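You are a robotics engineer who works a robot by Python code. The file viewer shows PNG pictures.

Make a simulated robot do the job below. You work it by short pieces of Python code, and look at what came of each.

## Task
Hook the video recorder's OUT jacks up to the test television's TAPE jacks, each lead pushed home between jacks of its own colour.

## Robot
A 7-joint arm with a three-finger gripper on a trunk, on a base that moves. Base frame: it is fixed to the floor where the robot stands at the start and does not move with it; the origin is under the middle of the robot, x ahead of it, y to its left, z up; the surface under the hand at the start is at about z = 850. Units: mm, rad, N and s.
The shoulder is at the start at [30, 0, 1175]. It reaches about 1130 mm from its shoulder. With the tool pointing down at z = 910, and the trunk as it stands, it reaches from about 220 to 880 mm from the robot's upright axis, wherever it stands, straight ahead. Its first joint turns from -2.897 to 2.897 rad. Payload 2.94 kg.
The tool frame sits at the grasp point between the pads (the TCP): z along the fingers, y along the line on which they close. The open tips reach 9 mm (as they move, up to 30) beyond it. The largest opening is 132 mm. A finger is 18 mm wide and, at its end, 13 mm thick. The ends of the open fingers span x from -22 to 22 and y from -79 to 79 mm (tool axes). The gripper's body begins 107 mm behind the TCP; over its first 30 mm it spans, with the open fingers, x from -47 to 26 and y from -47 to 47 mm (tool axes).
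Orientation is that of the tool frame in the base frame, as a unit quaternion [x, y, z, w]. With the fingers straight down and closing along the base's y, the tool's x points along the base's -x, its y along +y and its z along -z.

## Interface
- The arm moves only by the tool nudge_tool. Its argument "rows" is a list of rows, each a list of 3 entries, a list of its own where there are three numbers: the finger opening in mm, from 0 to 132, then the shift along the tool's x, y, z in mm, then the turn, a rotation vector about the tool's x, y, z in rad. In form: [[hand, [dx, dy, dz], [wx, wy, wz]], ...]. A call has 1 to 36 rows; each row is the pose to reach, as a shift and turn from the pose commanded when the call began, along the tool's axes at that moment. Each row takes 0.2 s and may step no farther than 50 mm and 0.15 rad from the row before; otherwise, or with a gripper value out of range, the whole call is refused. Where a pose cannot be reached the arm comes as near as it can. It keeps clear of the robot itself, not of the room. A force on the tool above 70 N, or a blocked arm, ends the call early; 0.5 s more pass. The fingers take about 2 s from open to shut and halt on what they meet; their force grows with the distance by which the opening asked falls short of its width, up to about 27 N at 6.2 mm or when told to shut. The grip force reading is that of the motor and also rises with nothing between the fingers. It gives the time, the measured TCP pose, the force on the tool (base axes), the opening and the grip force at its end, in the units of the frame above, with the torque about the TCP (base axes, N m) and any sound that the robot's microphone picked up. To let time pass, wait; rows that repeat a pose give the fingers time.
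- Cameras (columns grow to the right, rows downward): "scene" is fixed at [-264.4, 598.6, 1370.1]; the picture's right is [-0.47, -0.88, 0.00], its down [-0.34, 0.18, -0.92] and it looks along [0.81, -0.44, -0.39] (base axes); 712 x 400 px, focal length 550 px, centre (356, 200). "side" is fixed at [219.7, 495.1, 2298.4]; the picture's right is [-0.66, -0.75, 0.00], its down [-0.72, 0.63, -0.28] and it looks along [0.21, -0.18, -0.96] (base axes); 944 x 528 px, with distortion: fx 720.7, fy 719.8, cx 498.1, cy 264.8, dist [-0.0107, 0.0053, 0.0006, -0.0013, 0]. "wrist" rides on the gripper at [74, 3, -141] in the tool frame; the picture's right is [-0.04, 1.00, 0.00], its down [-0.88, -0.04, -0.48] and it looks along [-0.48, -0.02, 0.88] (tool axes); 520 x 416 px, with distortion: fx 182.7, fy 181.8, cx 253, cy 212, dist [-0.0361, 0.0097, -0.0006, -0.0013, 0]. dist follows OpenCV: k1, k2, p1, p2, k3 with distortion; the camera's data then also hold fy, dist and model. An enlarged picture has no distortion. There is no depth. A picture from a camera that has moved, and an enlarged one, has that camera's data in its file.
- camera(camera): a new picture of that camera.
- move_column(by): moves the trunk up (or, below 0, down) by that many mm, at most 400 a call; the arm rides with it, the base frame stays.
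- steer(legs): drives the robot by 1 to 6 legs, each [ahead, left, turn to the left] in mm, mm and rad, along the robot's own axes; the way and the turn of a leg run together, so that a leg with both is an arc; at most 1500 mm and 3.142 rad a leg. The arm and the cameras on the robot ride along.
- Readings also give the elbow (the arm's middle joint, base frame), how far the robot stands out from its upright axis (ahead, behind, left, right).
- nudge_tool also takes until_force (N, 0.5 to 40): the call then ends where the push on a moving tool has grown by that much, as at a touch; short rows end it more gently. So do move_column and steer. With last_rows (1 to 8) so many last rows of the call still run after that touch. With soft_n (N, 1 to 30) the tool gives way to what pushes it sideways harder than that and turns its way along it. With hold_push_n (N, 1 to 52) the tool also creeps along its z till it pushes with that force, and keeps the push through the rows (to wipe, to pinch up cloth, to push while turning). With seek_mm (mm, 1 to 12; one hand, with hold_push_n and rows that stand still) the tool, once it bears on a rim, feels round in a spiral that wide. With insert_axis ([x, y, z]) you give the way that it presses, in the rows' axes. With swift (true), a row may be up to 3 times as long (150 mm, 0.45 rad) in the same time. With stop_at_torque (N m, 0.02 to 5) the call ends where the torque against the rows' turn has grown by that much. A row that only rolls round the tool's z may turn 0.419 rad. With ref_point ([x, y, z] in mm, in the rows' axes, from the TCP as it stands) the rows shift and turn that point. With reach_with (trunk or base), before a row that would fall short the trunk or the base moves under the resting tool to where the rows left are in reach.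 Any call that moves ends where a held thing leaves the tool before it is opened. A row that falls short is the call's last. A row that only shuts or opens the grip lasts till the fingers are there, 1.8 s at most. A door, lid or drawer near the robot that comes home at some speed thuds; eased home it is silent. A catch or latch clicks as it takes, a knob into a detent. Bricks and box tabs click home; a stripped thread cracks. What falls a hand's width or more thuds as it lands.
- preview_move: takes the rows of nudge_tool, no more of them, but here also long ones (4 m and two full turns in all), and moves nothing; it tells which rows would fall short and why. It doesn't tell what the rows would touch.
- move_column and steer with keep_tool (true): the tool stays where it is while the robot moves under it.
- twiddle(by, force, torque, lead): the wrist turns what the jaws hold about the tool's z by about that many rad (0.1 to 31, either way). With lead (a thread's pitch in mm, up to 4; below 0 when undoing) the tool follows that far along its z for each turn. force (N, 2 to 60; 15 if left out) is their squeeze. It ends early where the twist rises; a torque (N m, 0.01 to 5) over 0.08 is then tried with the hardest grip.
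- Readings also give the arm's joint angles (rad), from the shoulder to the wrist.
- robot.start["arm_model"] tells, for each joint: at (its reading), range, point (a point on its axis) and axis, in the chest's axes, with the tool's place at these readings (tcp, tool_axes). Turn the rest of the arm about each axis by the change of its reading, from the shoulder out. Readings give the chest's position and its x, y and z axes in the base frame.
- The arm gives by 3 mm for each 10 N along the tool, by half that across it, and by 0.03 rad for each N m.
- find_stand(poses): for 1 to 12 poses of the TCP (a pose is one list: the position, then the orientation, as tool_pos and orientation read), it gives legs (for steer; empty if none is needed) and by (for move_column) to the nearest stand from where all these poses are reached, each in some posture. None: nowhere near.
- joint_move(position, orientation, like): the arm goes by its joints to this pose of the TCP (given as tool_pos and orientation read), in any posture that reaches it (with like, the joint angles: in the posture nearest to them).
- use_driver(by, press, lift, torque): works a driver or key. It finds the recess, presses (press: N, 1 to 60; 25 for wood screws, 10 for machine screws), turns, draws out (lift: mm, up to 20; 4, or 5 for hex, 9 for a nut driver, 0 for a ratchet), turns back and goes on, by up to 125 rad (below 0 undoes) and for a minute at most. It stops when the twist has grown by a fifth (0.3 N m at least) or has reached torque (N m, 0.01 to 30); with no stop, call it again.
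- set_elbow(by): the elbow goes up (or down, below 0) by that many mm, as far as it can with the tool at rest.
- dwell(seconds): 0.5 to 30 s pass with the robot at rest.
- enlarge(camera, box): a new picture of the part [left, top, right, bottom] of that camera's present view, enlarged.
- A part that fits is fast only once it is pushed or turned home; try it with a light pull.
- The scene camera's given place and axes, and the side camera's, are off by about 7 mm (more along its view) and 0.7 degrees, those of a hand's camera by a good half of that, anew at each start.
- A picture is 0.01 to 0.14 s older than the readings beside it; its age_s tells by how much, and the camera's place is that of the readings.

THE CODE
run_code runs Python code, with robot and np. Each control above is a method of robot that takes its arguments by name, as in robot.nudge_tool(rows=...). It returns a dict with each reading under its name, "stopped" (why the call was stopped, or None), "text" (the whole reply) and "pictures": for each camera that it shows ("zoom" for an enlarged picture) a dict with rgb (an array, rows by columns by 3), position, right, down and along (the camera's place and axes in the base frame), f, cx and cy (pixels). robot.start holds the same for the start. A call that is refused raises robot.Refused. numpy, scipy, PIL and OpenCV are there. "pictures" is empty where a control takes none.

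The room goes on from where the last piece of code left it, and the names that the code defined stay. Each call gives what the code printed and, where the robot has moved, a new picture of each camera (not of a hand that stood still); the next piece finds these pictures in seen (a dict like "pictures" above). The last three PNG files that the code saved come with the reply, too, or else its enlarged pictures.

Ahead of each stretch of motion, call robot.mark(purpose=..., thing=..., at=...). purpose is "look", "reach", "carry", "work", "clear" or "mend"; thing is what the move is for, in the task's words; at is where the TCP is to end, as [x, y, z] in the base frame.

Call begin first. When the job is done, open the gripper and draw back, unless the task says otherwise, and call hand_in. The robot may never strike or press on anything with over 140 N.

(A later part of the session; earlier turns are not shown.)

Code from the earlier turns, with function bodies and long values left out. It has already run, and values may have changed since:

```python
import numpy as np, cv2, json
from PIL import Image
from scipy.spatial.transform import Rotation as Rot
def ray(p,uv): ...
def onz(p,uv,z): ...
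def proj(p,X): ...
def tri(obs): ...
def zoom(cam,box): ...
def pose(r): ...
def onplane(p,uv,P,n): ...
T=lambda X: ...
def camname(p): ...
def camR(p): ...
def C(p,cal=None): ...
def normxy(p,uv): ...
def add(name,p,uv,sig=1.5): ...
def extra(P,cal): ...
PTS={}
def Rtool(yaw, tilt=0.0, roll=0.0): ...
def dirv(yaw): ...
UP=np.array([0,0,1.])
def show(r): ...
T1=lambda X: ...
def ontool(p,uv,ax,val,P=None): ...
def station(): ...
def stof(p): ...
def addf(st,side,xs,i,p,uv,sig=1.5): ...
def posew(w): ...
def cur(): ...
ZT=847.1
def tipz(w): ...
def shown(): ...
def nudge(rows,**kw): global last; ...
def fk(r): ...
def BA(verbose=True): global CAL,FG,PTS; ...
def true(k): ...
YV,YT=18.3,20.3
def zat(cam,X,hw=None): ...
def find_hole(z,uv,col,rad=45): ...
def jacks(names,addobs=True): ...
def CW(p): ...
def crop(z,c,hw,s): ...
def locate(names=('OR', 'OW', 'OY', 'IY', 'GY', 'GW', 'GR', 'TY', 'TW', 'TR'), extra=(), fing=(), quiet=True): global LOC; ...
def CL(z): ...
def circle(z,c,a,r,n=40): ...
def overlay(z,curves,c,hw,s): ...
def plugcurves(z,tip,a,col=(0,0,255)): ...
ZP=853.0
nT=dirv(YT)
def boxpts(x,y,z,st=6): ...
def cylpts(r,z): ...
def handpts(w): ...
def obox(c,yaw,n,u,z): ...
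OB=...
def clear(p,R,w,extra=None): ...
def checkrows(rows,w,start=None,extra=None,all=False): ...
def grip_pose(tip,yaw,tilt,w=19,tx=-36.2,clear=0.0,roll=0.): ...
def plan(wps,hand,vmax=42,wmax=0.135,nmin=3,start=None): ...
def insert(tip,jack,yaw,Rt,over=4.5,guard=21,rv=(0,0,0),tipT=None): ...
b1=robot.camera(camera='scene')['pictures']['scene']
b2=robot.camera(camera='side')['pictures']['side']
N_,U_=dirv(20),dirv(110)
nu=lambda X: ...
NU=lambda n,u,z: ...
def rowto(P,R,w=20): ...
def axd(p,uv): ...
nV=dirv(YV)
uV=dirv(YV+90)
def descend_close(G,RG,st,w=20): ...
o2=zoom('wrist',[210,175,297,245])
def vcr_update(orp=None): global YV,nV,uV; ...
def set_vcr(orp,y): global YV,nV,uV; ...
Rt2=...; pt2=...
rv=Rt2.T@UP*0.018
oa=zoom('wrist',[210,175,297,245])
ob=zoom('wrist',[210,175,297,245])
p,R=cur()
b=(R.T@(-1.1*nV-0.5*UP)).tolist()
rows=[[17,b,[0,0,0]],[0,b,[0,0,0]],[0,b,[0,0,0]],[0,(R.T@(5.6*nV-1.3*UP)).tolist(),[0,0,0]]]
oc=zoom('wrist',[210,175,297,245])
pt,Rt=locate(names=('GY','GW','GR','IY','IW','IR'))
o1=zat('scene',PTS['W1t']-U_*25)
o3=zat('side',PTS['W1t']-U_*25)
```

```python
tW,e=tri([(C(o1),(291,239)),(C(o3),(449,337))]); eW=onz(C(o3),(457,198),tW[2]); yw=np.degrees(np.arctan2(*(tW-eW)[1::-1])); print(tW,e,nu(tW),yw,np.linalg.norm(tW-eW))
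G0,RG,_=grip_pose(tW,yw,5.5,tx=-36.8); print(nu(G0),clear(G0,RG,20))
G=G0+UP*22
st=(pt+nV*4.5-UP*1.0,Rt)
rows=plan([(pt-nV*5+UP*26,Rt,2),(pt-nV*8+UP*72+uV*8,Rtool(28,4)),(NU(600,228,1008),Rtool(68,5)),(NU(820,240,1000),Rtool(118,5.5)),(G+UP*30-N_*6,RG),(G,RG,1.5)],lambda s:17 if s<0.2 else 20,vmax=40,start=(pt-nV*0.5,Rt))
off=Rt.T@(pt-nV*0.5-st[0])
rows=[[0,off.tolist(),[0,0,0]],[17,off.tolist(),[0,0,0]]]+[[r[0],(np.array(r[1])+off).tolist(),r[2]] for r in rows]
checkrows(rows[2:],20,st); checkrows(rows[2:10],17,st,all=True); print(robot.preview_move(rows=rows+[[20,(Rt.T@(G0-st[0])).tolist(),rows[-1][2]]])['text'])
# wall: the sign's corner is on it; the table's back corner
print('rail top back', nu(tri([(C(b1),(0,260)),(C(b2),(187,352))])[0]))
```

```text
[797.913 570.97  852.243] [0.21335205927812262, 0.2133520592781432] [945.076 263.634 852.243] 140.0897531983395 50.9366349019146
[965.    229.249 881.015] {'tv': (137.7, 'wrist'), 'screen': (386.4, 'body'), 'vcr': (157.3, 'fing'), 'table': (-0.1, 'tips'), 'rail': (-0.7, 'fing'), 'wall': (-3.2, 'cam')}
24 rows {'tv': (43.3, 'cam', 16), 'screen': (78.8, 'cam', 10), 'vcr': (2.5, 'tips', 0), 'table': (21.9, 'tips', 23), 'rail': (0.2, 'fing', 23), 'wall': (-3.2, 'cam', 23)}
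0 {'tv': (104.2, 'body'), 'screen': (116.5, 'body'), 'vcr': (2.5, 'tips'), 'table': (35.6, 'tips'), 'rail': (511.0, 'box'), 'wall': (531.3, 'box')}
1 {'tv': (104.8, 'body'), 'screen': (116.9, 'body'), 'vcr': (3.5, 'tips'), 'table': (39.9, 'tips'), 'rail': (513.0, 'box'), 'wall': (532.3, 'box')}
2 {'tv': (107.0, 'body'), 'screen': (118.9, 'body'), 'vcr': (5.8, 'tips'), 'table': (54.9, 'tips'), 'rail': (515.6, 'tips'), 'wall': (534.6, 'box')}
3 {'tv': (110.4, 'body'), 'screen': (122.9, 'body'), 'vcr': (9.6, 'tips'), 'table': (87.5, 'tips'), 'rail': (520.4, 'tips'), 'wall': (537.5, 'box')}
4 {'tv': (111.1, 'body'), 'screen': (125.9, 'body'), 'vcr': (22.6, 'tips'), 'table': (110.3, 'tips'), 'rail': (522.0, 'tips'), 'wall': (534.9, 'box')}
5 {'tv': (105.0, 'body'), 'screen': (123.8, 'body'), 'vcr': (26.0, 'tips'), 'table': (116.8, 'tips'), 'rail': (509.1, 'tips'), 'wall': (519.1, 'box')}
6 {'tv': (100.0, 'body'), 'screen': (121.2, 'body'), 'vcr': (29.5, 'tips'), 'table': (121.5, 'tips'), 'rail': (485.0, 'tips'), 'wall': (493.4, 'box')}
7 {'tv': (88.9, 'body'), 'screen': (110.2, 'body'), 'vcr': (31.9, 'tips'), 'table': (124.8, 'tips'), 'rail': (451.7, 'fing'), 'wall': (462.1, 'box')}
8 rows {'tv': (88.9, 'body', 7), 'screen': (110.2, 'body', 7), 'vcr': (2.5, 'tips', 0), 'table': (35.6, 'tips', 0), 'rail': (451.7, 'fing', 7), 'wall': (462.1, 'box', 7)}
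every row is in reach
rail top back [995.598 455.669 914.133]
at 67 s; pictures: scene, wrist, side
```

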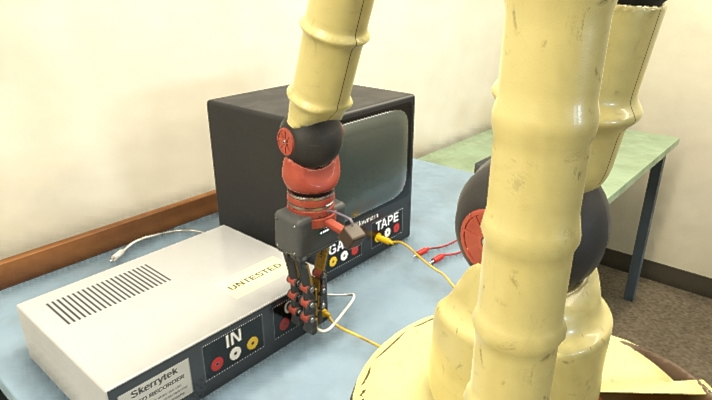

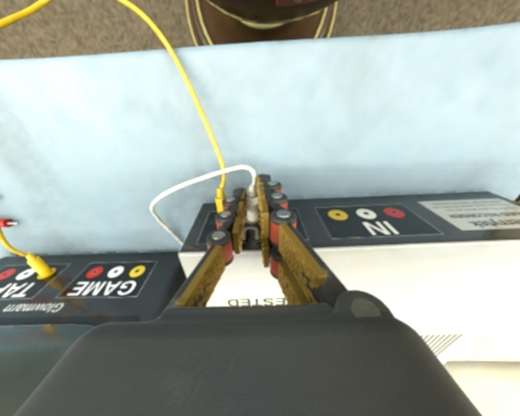

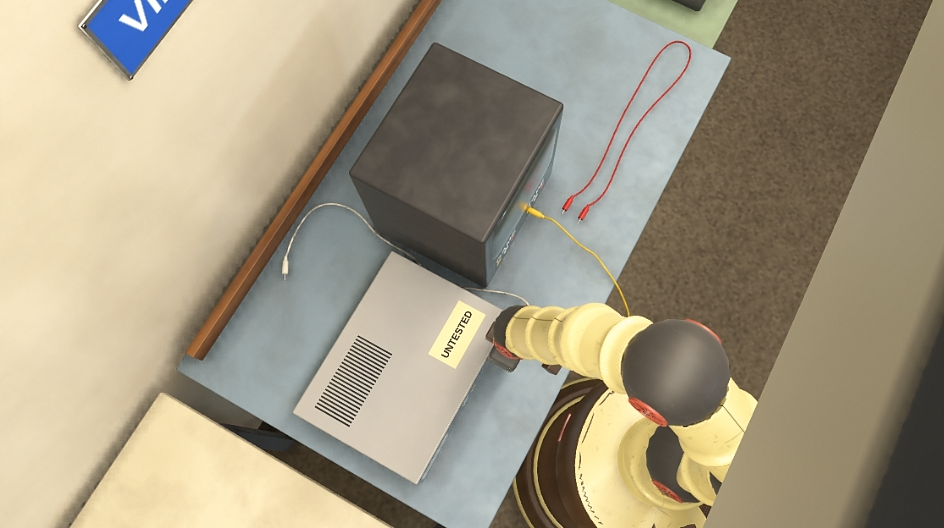

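```python
print('rail foot',[nu(onz(C(o3),q,ZT)) for q in [(502,0),(336,255),(160,522)]],[nu(onz(C(o1),q,ZT)) for q in [(0,282),(712,23)]])
Pn=NU(999,0,0)
print('rail top edge',[nu(onplane(C(o1),q,Pn,N_)) for q in [(0,137),(405,1)]],[nu(onplane(C(o3),q,Pn,N_)) for q in [(432,0),(83,522)]])
for pitch in (0,):
    a=dirv(yw)
    A=np.hstack([overlay(o1,plugcurves(C(o1),tW,a),(340,200),(70,50),6),overlay(o3,plugcurves(C(o3),tW,a),(453,268),(40,75),4)])
    Image.fromarray(A).save('cmp.png')
for y,t,ro in [(135,5,-3),(133,5,-3),(135,5,-4)]:
    tip=tW-dirv(yw)*27+dirv(y)*27
    G0,RG,_=grip_pose(tip,y,t,tx=-36.8,roll=ro); print(y,t,ro,nu(G0),RG[:,2]@N_,clear(G0,RG,19))
```

```text
rail foot [array([999.646, 148.967, 847.1  ]), array([998.524, 257.141, 847.1  ]), array([998.054, 366.839, 847.1  ])] [array([998.118, 335.449, 847.1  ]), array([999.26 ,  74.416, 847.1  ])]
rail top edge [array([999.   , 325.434, 895.286]), array([999.   , 188.799, 895.826])] [array([999.   , 169.061, 897.951]), array([999.   , 380.016, 897.45 ])]
135 5 -3 [962.503 228.255 881.876] 0.010418381259769486 {'tv': (119.6, 'wrist'), 'screen': (369.3, 'wrist'), 'vcr': (151.2, 'fing'), 'table': (-0.1, 'tips'), 'rail': (2.6, 'fing'), 'wall': (15.9, 'cam')}
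133 5 -3 [962.082 228.126 881.876] 0.013937717684920265 {'tv': (118.7, 'wrist'), 'screen': (368.0, 'wrist'), 'vcr': (150.7, 'fing'), 'table': (-0.1, 'tips'), 'rail': (2.9, 'fing'), 'wall': (19.7, 'cam')}
135 5 -4 [962.026 227.998 882.197] 0.02614665248438276 {'tv': (114.4, 'wrist'), 'screen': (364.0, 'wrist'), 'vcr': (149.8, 'fing'), 'table': (-0.1, 'tips'), 'rail': (3.0, 'fing'), 'wall': (18.4, 'cam')}
at 67 s; pictures: cmp.png
```

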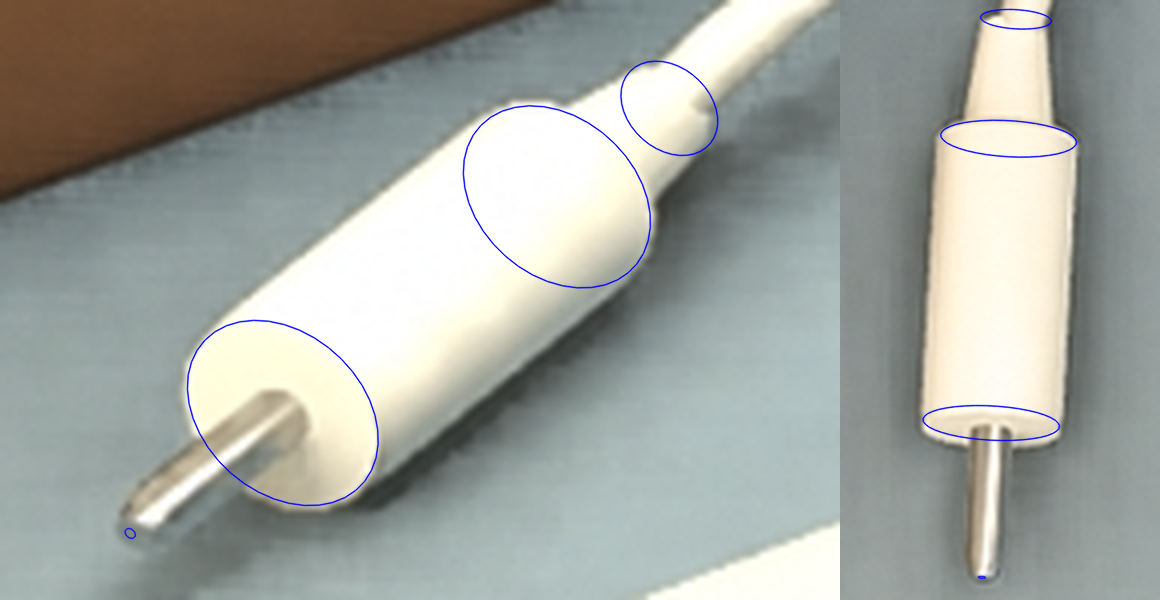

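```python
OB['rail']=obox((0,0),20,(999,1030),(-600,485),(847,897))
tW=onz(C(o3),(449,337),ZP)
G0,RG,_=grip_pose(tW-dirv(yw)*27+dirv(135)*27,135,5,tx=-36.8,roll=-3)
G=G0+UP*22-N_*6
rows=plan([(pt-nV*5+UP*26,Rt,2),(pt-nV*8+UP*72+uV*8,Rtool(28,4)),(NU(600,228,1008),Rtool(68,5)),(NU(820,242,1000),Rtool(116,5,-2)),(G+UP*30-N_*8,RG),(G,RG,1.5)],lambda s:17 if s<0.25 else 20,vmax=40,start=(pt-nV*0.5,Rt))
rows=[[0,off.tolist(),[0,0,0]],[17,off.tolist(),[0,0,0]]]+[[r[0],(np.array(r[1])+off).tolist(),r[2]] for r in rows]
checkrows(rows[2:],20,st)
pv=robot.preview_move(rows=rows)['text']; print(pv)
assert pv.startswith('every row')
robot.mark(purpose='clear',thing='white plug in the recorder OUT jack',at=pt.tolist())
robot.nudge_tool(rows=rows[:2])
robot.mark(purpose='reach',thing='white lead, second plug',at=G0.tolist())
nudge([[r[0],(np.array(r[1])-off).tolist(),r[2]] for r in rows[2:]])
o1=zat('scene',tW+UP*35-U_*30); o2=zoom('wrist',[210,160,297,230]); o3=zat('side',tW)
```

```text
23 rows {'tv': (43.7, 'cam', 16), 'screen': (80.1, 'cam', 10), 'vcr': (2.5, 'tips', 0), 'table': (21.8, 'tips', 22), 'rail': (9.6, 'fing', 22), 'wall': (22.3, 'cam', 22)}
every row is in reach
{'stopped': None, 'clock': 73.2, 'tool_pos': [823.9, 543.2, 907.6], 'orientation': [0.922, -0.383, -0.028, -0.046], 'ft_force': [0.3, -0.5, 0.0], 'moment': [0.03, 0.0, -0.03], 'gripper_width': 20.1, 'grasp_force': 0.1, 'joint angles': [0.124, 1.068, 0.218, 0.689, 0.117, 1.147, -2.093], 'elbow': [441.7, 390.0, 1306.1], "joints allow a turn about the tool's z of": [5.061, -0.873]}
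tcp [822.238 542.297 908.582] yaw 134.97 tilt 4.92 roll -3.41
at 73 s; pictures: scene, wrist, side, 339_zoom.png, 340_zoom.png, 342_zoom.png
```

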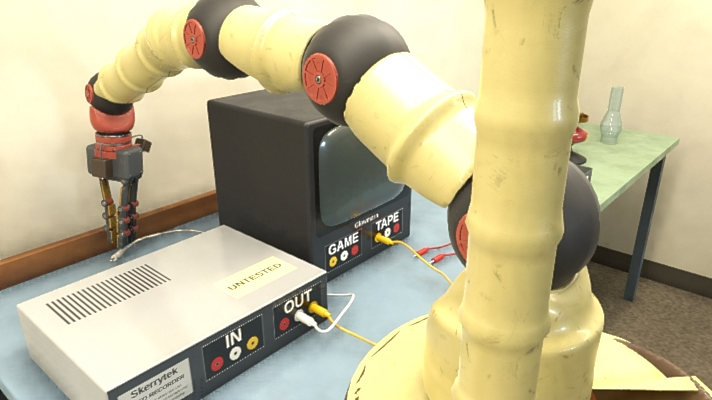

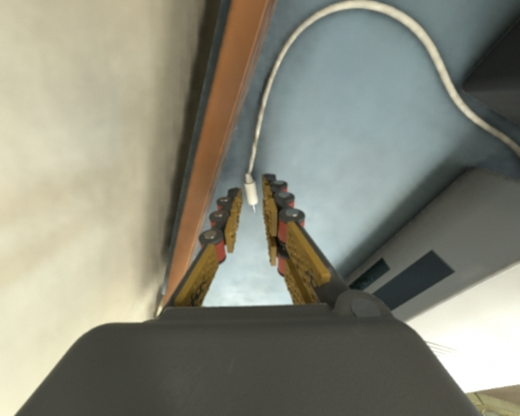

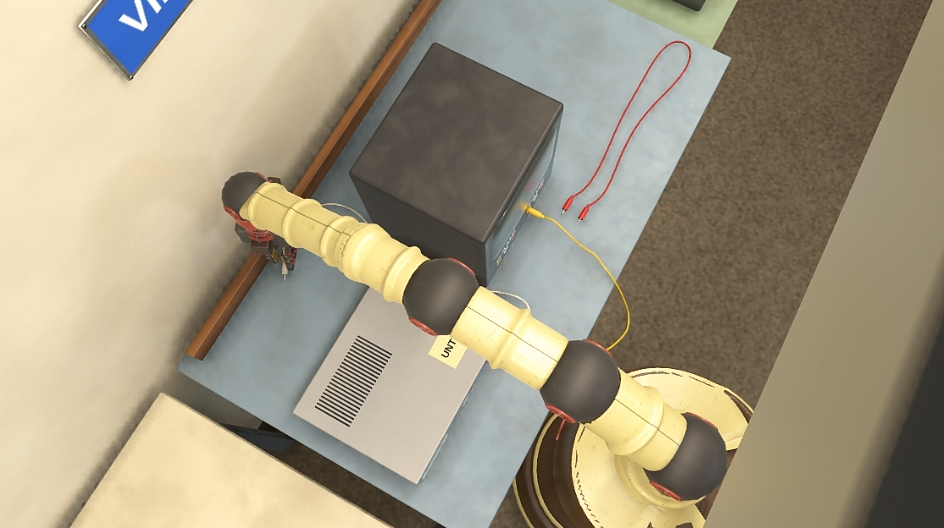

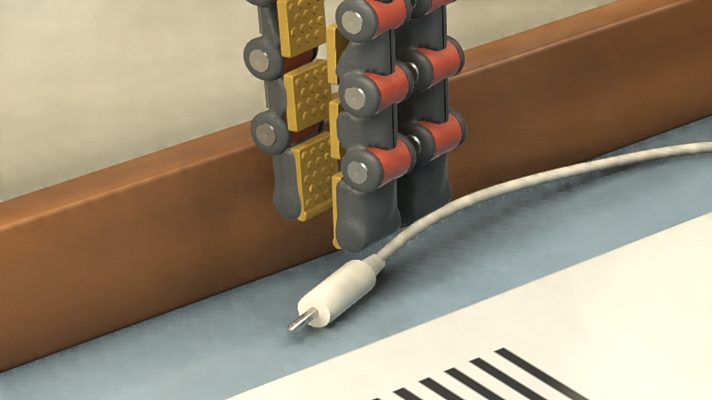

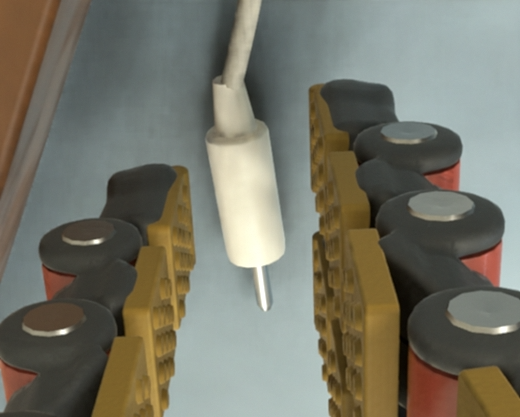

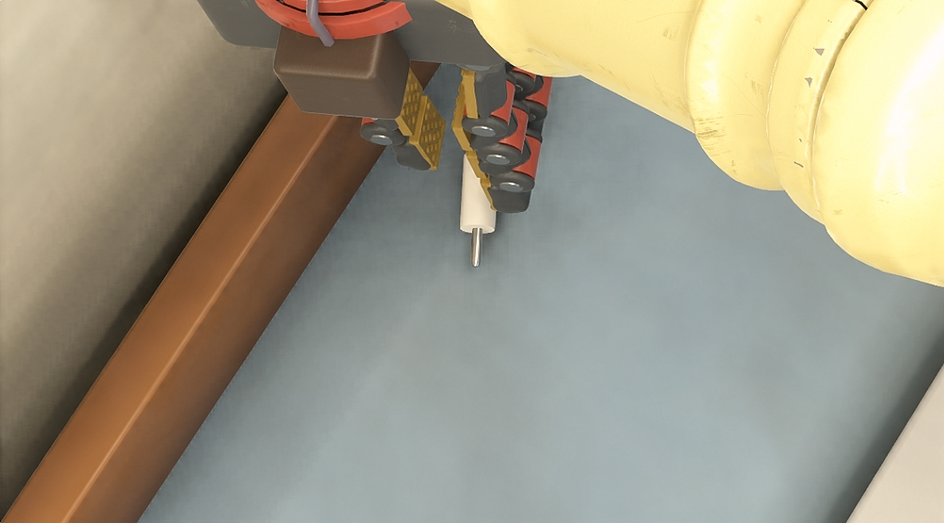

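```python
tW=onz(C(o3),(476,266),ZP);print(tW)
pt,Rt=locate(names=(),extra=[(tW,o2,(266,310))],fing=[(1,-1,0,o1,(357,173)),(1,-1,1,o1,(355,98)),(1,-1,2,o1,(352,23)),(-1,-1,0,o1,(265,135)),(-1,-1,1,o1,(259,62)),(1,-1,0,o3,(510,187)),(1,-1,1,o3,(497,160)),(1,-1,2,o3,(485,131)),(-1,-1,0,o3,(381,139))])
print(pt,Rt.T@(tW-pt))
t2=onz(CL(o2),(266,310),ZP)
G0,RG,zc=grip_pose(t2-dirv(yw)*27+dirv(136)*27,136,5,tx=-36.6,roll=-2,clear=-1.0,w=20); print(G0,zc,Rt.T@(G0-pt),clear(G0,RG,20))
```

```text
[797.409 570.676 853.   ]
locate ['x'] corr [ 0.845 -0.531 -0.25 ] [ 0.019 -0.006  0.01 ] sd [0.172 0.141 0.189] res [ 0.   0.3  0.  -0.1 -0.9  0.  -0.9 -0.4  1.4  0.2  0.8 -0.7  0.5  0.2 -0.3 -0.1 -2.2  0.5  1.4  1. ]
[823.083 541.766 908.332] [-33.702   1.228  58.475]
[826.243 544.161 880.655] 30.979292609142288 [ 2.915 -2.271 27.714] {'tv': (124.9, 'wrist'), 'screen': (374.6, 'wrist'), 'vcr': (152.2, 'fing'), 'table': (-1.1, 'tips'), 'rail': (3.2, 'fing'), 'wall': (11.9, 'cam')}
at 73 s; pictures: none, as the robot has not moved
```

```python
descend_close(G0,RG,(pt,Rt))
o1=zat('scene',tW+UP*25-U_*30); o2=zoom('wrist',[210,165,297,235]); o3=zat('side',tW)
```

```text
{'stopped': None, 'clock': 76.0, 'tool_pos': [826.1, 545.2, 881.4], 'orientation': [0.927, -0.372, -0.033, -0.033], 'ft_force': [0.7, 0.1, 0.2], 'mean force': [0.06, -0.12, 0.02], 'moment': [0.02, -0.01, 0.01], 'gripper_width': 12.0, 'grasp_force': 26.9, 'joint angles': [0.119, 1.15, 0.188, 0.628, 0.101, 1.176, -2.101], 'elbow': [449.1, 395.0, 1277.2], "joints allow a turn about the tool's z of": [5.061, -0.873]}
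tcp [825.318 545.27  881.111] yaw 136.35 tilt 4.90 roll -1.93
at 76 s; pictures: scene, wrist, side, 348_zoom.png, 349_zoom.png, 351_zoom.png
```

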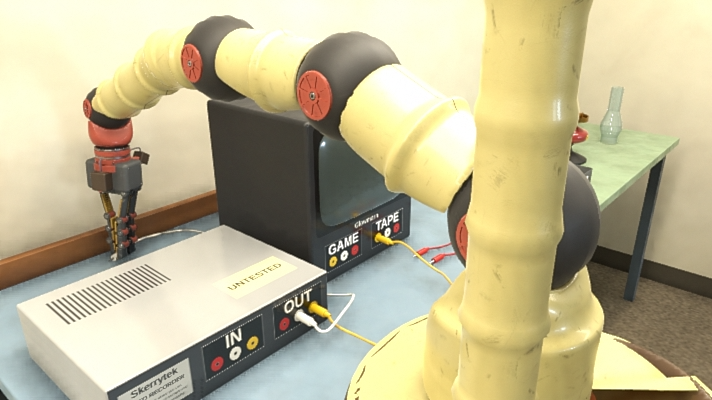

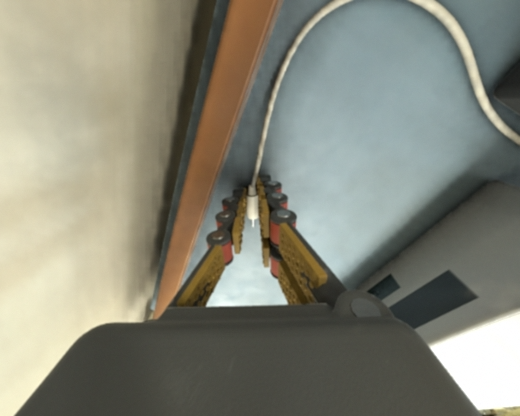

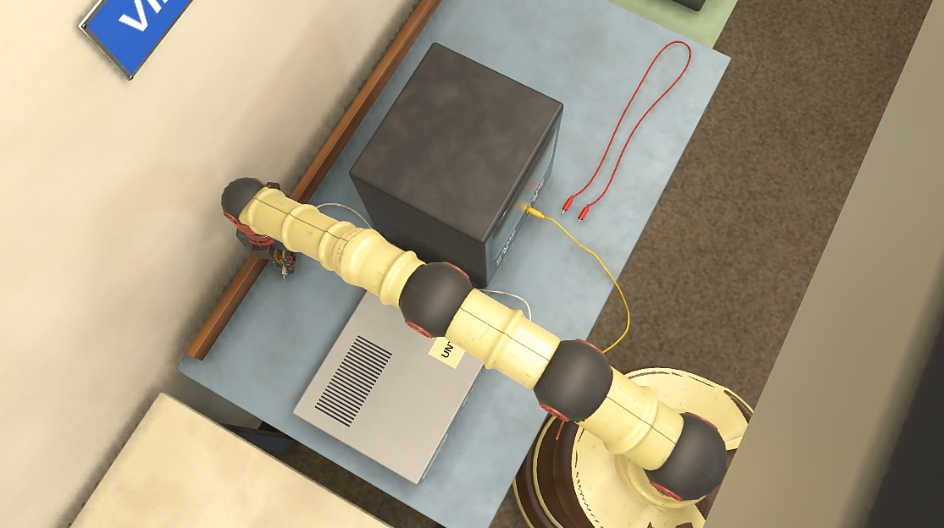

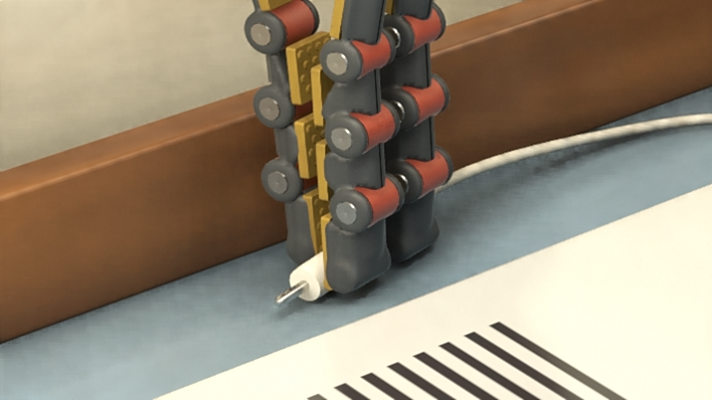

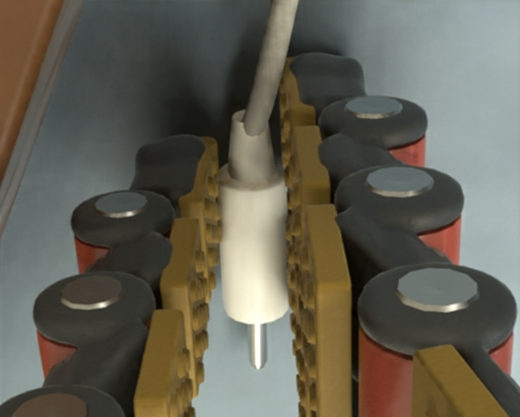

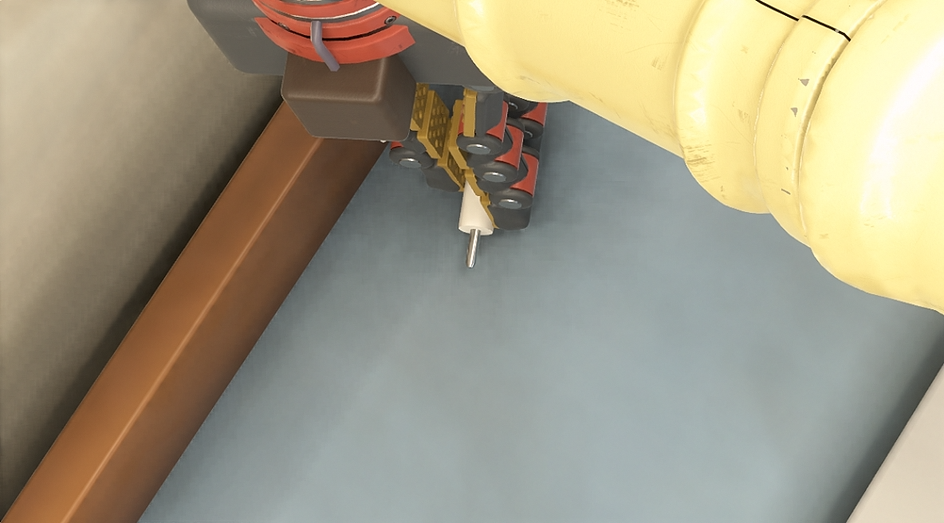

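```python
tW2,e=tri([(C(o1),(278,303)),(C(o3),(470,267))]);print(tW2,e)
pt,Rt=locate(names=(),extra=[(tW2,o2,(259.5,369))],fing=[(1,-1,0,o1,(346,212)),(1,-1,1,o1,(341,138)),(1,-1,2,o1,(336,63)),(-1,-1,0,o1,(277,182)),(-1,-1,1,o1,(269,109)),(-1,-1,2,o1,(261,35)),(1,-1,0,o3,(510,204)),(1,-1,1,o3,(495,177)),(1,-1,2,o3,(480,149)),(-1,-1,0,o3,(409,161))])
tipT=Rt.T@(tW2-pt); print(tipT,pt)
E=NU(415,-70,1040)
rows=plan([(pt+UP*35-N_*6,Rt,2),(NU(880,242,1010),Rtool(126,5)),(NU(620,235,1080),Rtool(92,5)),(NU(450,170,1085),Rtool(58,5)),(NU(412,50,1075),Rtool(32,5,8)),(E,Rtool(YT,5,25))],0,vmax=34,start=(pt,Rt))
checkrows(rows,12,(pt,Rt),tipT); 
RI=Rtool(YT,5,54); P=PTS['TW']-8*nT-RI@tipT
print(clear(P+22*nT,Rtool(YT,4.3,54),12))
pv=robot.preview_move(rows=rows+[[0,(Rt.T@(P+22*nT-pt)).tolist(),Rot.from_matrix(Rt.T@RI).as_rotvec().tolist()]])['text']; print(pv)
```

```text
[798.355 572.225 853.298] [0.2295591221609947, 0.22955912216077]
locate ['x'] corr [ 0.863 -1.304 -0.374] [-0.007 -0.013 -0.003] sd [0.213 0.136 0.216] res [ 0.3 -1.5  0.6  1.   0.5  0.5  0.6  0.2  0.6  0.7  0.1 -0.1 -0.5 -0.7 -0.2 -0.7 -1.  -0.6 -2.  -0.3  1.   1.2]
[-37.159  -0.199  30.739] [826.181 543.966 880.736]
30 rows {'tv': (54.1, 'cam', 8), 'screen': (100.2, 'cam', 15), 'vcr': (75.1, 'tips', 9), 'table': (2.9, 'tips', 0), 'rail': (7.1, 'fing', 0), 'wall': (11.8, 'cam', 0)}
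{'tv': (1.5, 'tips'), 'screen': (0.8, 'fing'), 'vcr': (238.6, 'tips'), 'table': (23.9, 'tips'), 'rail': (420.4, 'box'), 'wall': (450.8, 'box')}
every row is in reach
at 76 s; pictures: scene, wrist, side
```

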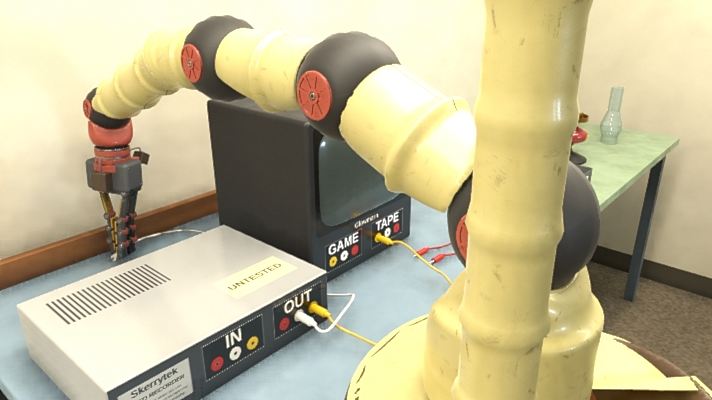

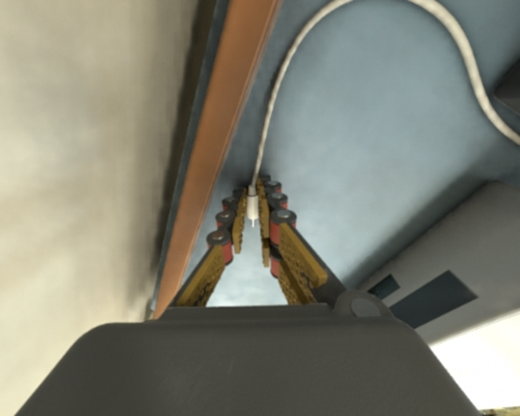

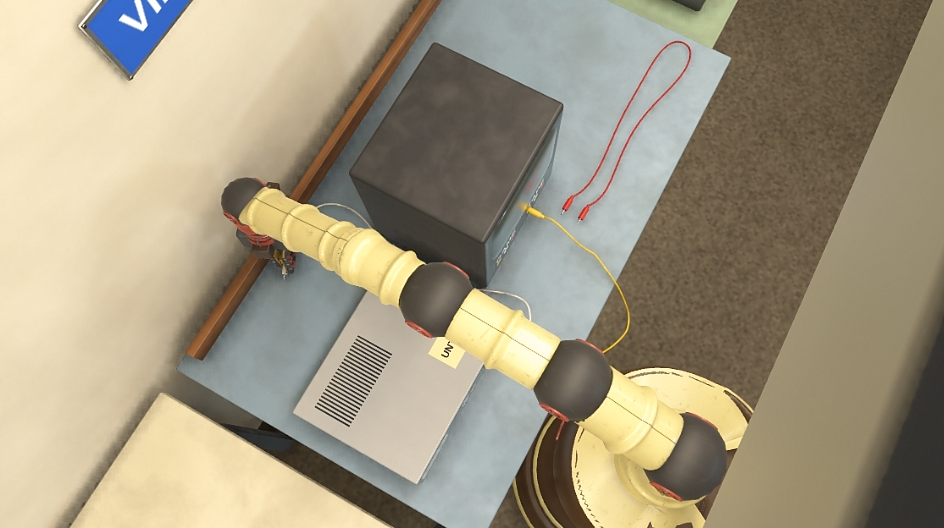

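```python
robot.mark(purpose='carry',thing='white lead to the TV TAPE jack',at=P.tolist())
nudge(rows)
zoom('scene',[270,170,500,350]);zoom('side',[400,160,680,370]);
```

```text
{'stopped': None, 'clock': 83.1, 'tool_pos': [414.6, 75.7, 1036.1], 'orientation': [-0.164, 0.961, 0.222, 0.004], 'ft_force': [0.5, 0.5, 0.1], 'moment': [-0.02, -0.02, -0.01], 'gripper_width': 12.0, 'grasp_force': 27.4, 'joint angles': [1.094, 0.065, 0.56, 1.77, 0.342, 1.105, -1.211], 'elbow': [181.7, 150.9, 1553.3], "joints allow a turn about the tool's z of": [4.189, -1.745]}
tcp [ 413.296   74.417 1037.773] yaw 18.28 tilt 4.59 roll 25.29
at 83 s; pictures: scene, wrist, side, 358_zoom.png, 359_zoom.png
```

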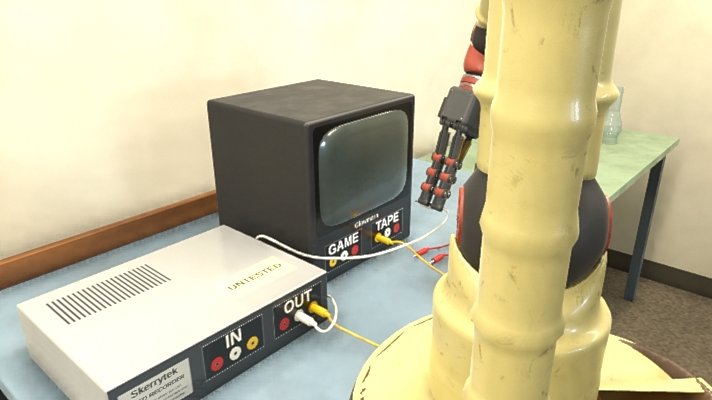

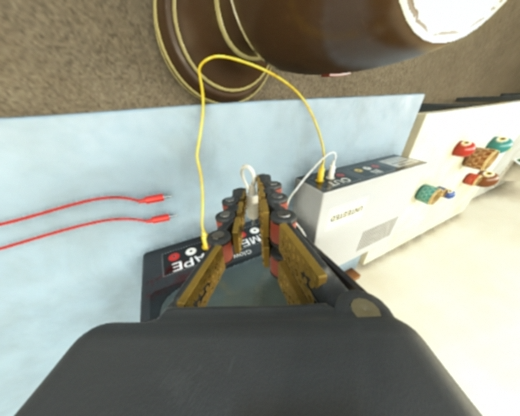

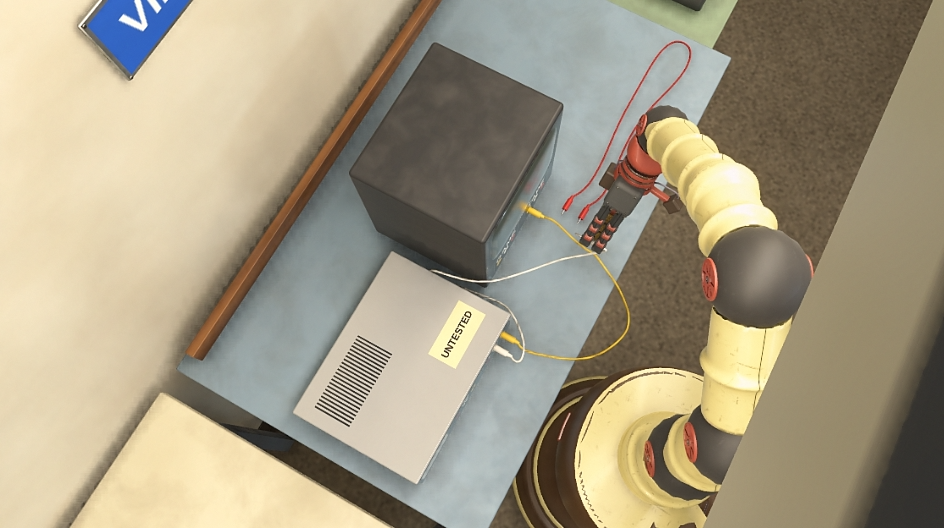

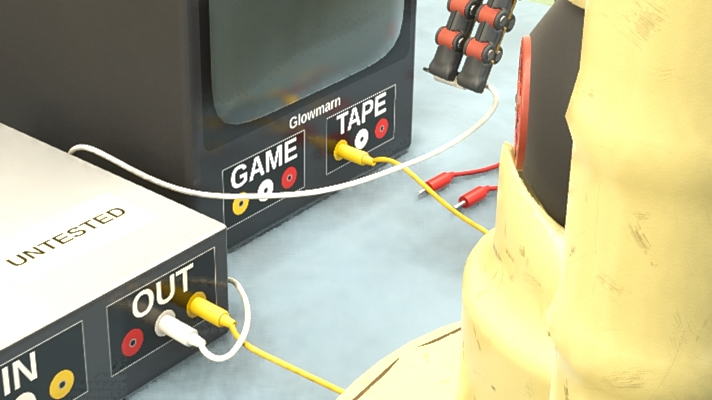

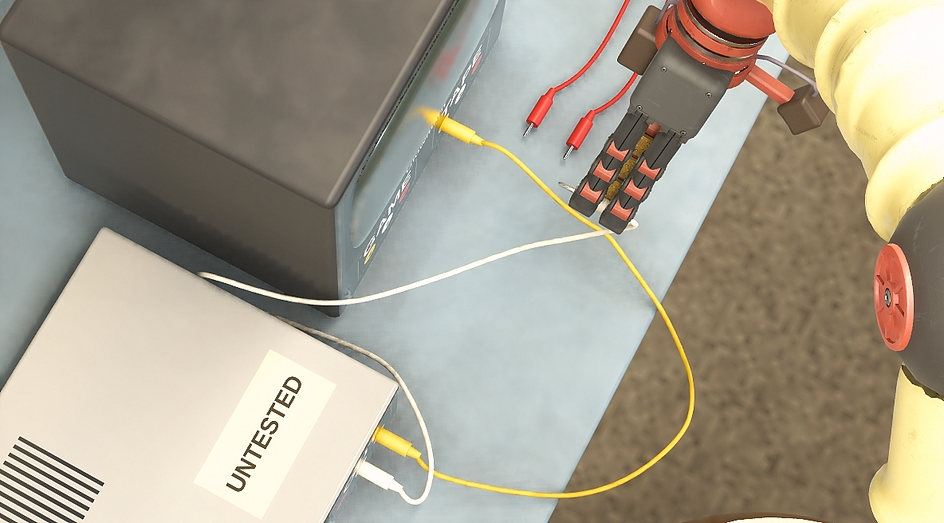

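```python
pt,Rt=locate(names=('TW','TR','GR'))
rows=plan([(NU(455,-156,950),Rtool(YT,5,50)),(P-nT*22+UP*4,RI),(P,RI,2)],0,vmax=26,start=(pt,Rt))
checkrows(rows,12,(pt,Rt),tipT)
assert min(clear(pt+Rt@r[1],Rt@Rot.from_rotvec(r[2]).as_matrix(),12)['screen'][0] for r in rows)>12
nudge(rows)
o1=zat('scene',PTS['TW']-20*nT); o2=zoom('wrist',[210,175,297,245]); o3=zat('side',PTS['TW']-20*nT)
```

```text
locate ['TW', 'TR'] corr [ 0.389 -2.235  0.08 ] [-0.008 -0.004 -0.009] sd [0.712 0.352 0.794] res [-0.2  0.1 -0.1 -0. ]
12 rows {'tv': (8.0, 'plug', 11), 'screen': (23.0, 'fing', 11), 'vcr': (190.8, 'tips', 0), 'table': (23.8, 'tips', 11), 'rail': (438.2, 'plug', 11), 'wall': (473.2, 'plug', 11)}
{'stopped': None, 'clock': 85.8, 'tool_pos': [545.7, 35.2, 904.9], 'orientation': [-0.138, 0.879, 0.454, -0.04], 'ft_force': [0.7, -0.3, -0.8], 'moment': [0.01, -0.01, 0.0], 'gripper_width': 12.0, 'grasp_force': 26.8, 'joint angles': [1.105, 0.855, 0.431, 1.121, 0.518, 1.564, -1.22], 'elbow': [352.8, 16.8, 1342.4], "joints allow a turn about the tool's z of": [4.189, -1.745]}
tcp [543.604  33.551 904.049] yaw 16.22 tilt 3.01 roll 54.14
at 86 s; pictures: scene, wrist, side, 368_zoom.png, 369_zoom.png, 371_zoom.png
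```

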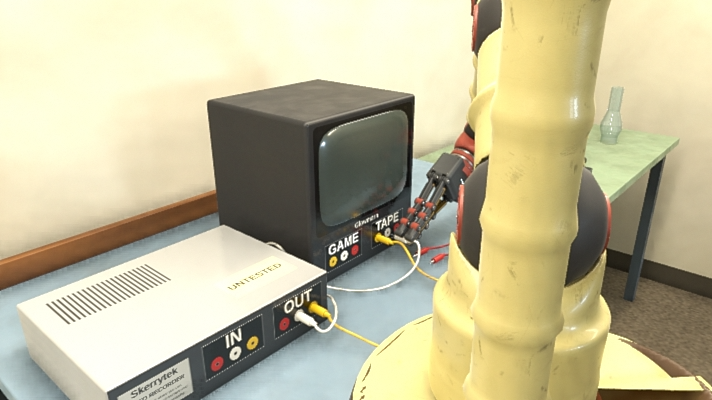

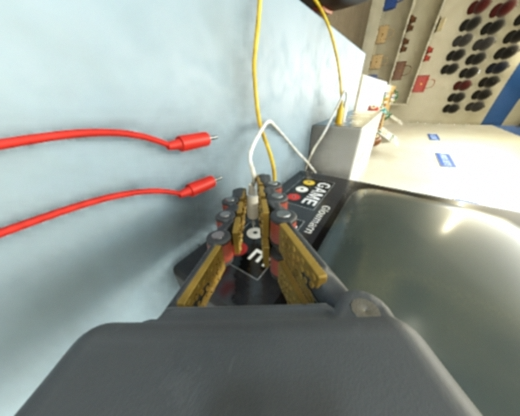

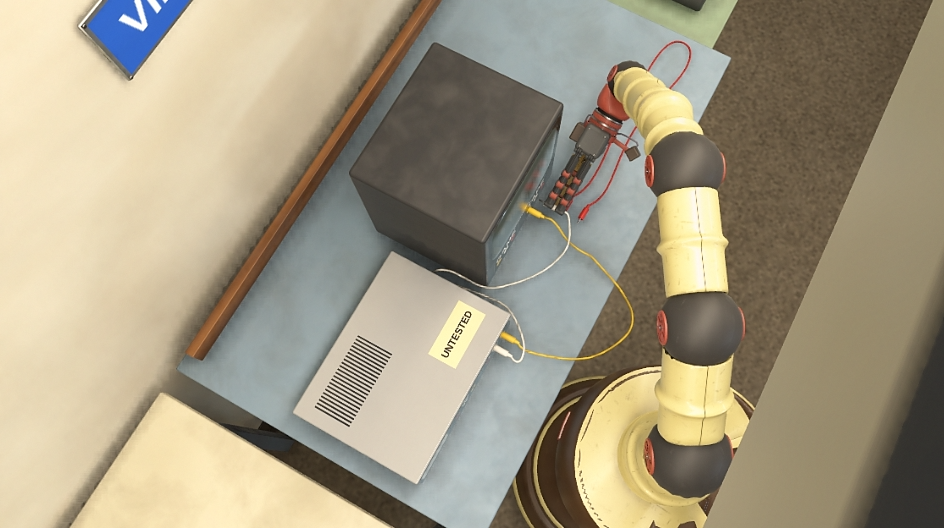

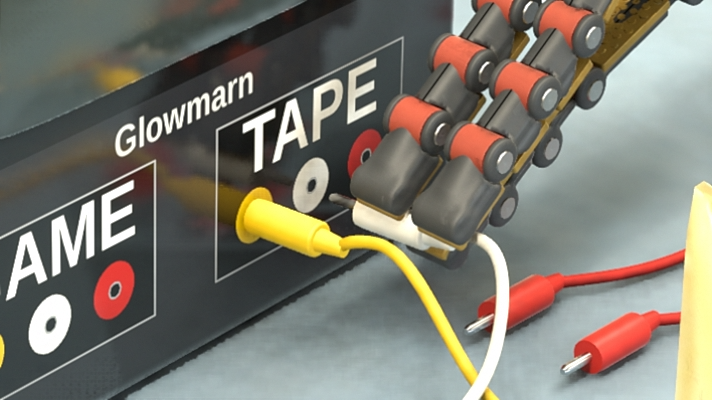

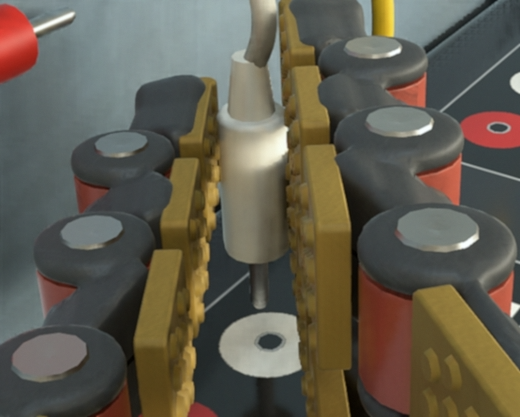

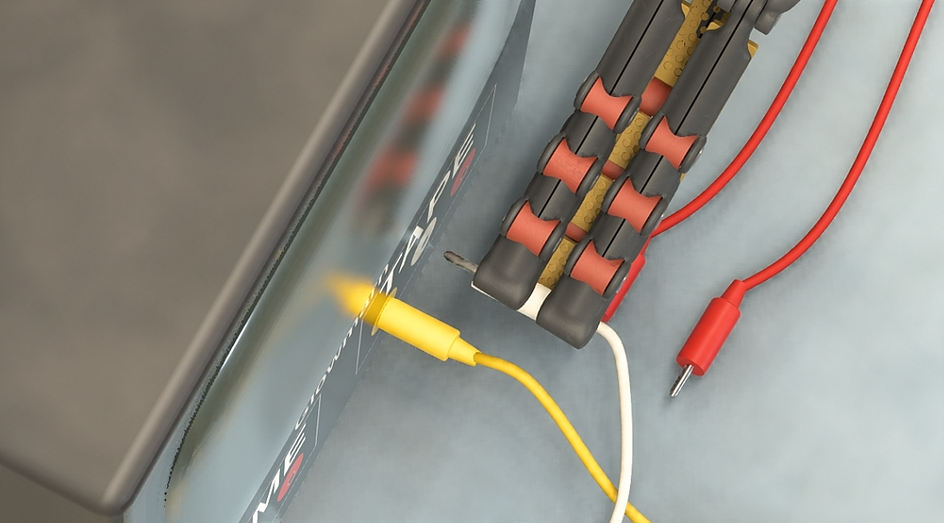

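```python
pt,Rt=locate(names=('GR','GW'),extra=[(PTS['TW'],o2,(270,341.5))],fing=[(1,1,0,o1,(505,164)),(1,1,1,o1,(549,100)),(1,1,2,o1,(593,38)),(-1,1,0,o1,(508,209)),(-1,1,1,o1,(552,150)),(-1,1,2,o1,(596,92))])
X,e=tri([(CL(o2),(260,309)),(C(o1),(329,196.5)),(C(o3),(444.5,253))]);print(X,e,Rt.T@(X-pt),tipT)
Jk,e=tri([(CL(o2),(270,341.5)),(C(o1),(312,185)),(C(o3),(424,240))]);print(Jk,e,PTS['TW'])
a=Rt@np.array([-np.cos(np.radians(4.9)),0,np.sin(np.radians(4.9))]);print(np.degrees(np.arctan2(a[1],a[0])),np.degrees(a[2]))
A=np.vstack([overlay(o1,plugcurves(C(o1),X,a),(400,220),(110,55),4),overlay(o3,plugcurves(C(o3),X,a),(520,285),(110,55),4)])
B=overlay(o2,plugcurves(CL(o2),X,a),(255,200),(70,220),2)
Image.fromarray(np.hstack([A,B])).save('cmp.png')
print(clear(pt+(Jk-X)+14*nT,Rt,12))
```

```text
locate ['GR', 'GW', 'x'] corr [ 0.141 -4.125 -0.823] [ 0.014 -0.012 -0.022] sd [0.168 0.195 0.145] res [-0.1  0.1  0.   0.2  0.7  0.8 -0.5 -0.9  0.3  0.   0.3  0.1 -0.8 -0.3 -0.4 -0.6 -0.6 -0.7]
[573.72   64.334 886.924] [0.11303586132686759, 0.12635713953584382, 0.1852226142777189] [-37.609  -0.169  31.119] [-37.159  -0.199  30.739]
[580.949  66.976 888.791] [0.40420378949360275, 0.23377538038056636, 0.5279580337903125] [580.779  67.33  888.776]
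20.175046231712344 0.15918147561381787
{'tv': (1.6, 'tips'), 'screen': (2.1, 'fing'), 'vcr': (239.1, 'tips'), 'table': (23.9, 'tips'), 'rail': (422.5, 'box'), 'wall': (452.9, 'box')}
at 86 s; pictures: cmp.png
```

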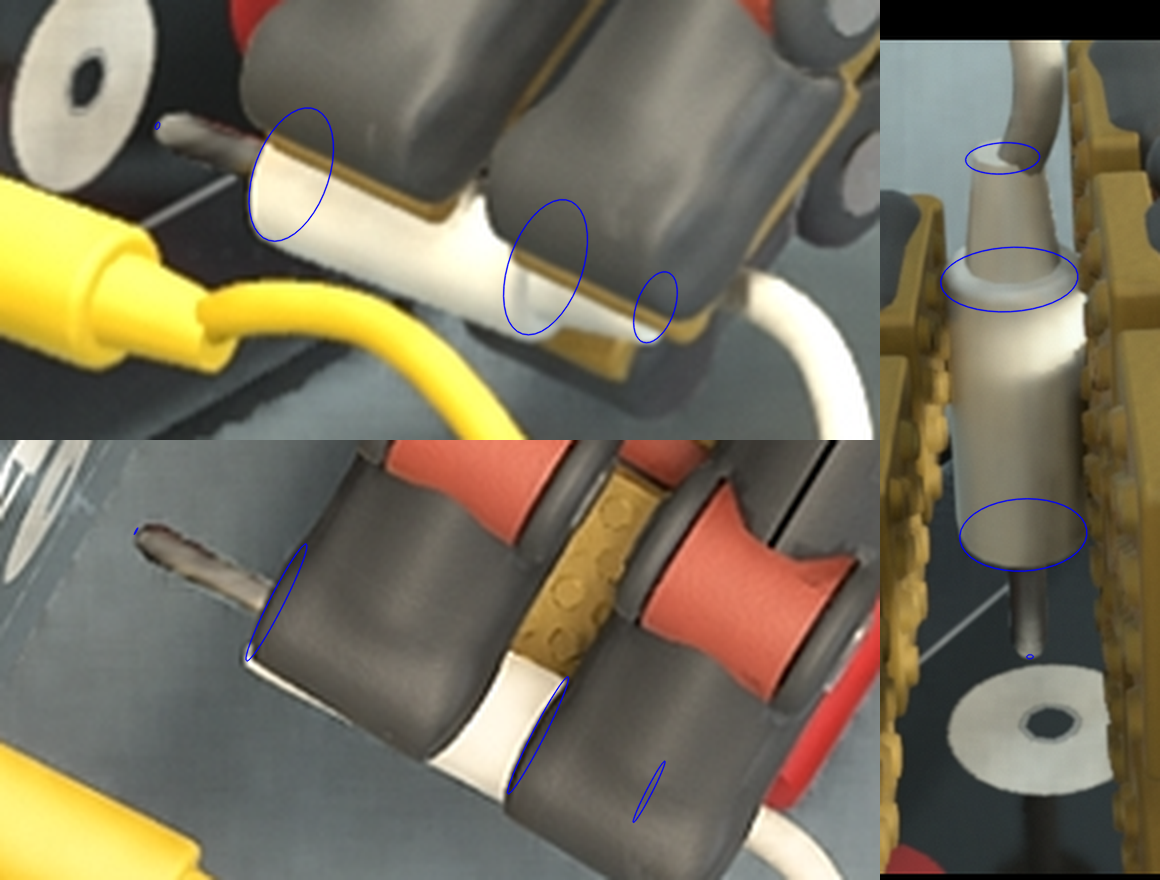

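```python
Jk=(Jk+PTS['TW'])/2
robot.mark(purpose='work',thing='push the white plug home in the TV TAPE jack',at=(pt+(Jk-X)+14*nT).tolist())
r=insert(X,Jk,YT,Rt,over=6.0)
o1=zat('scene',PTS['TW']-20*nT); o2=zoom('wrist',[210,175,297,245]); o3=zat('side',PTS['TW']-20*nT)
```

```text
gap 7.67840246562358 lat [-0.057  0.155  1.86 ] 16
{'stopped': None, 'clock': 89.3, 'tool_pos': [566.0, 41.0, 906.0], 'orientation': [-0.141, 0.878, 0.455, -0.047], 'ft_force': [-15.3, -8.5, 4.1], 'moment': [0.01, 0.15, 0.34], 'gripper_width': 12.0, 'grasp_force': 26.9, 'joint angles': [1.072, 0.901, 0.403, 1.068, 0.531, 1.593, -1.182], 'elbow': [367.3, 23.9, 1332.7], "joints allow a turn about the tool's z of": [4.189, -1.745], 'heard': 'snap'}
tcp [565.674  40.835 907.072] yaw 16.99 tilt 2.72 roll 54.33
at 89 s; pictures: scene, wrist, side, 379_zoom.png, 380_zoom.png, 382_zoom.png
```

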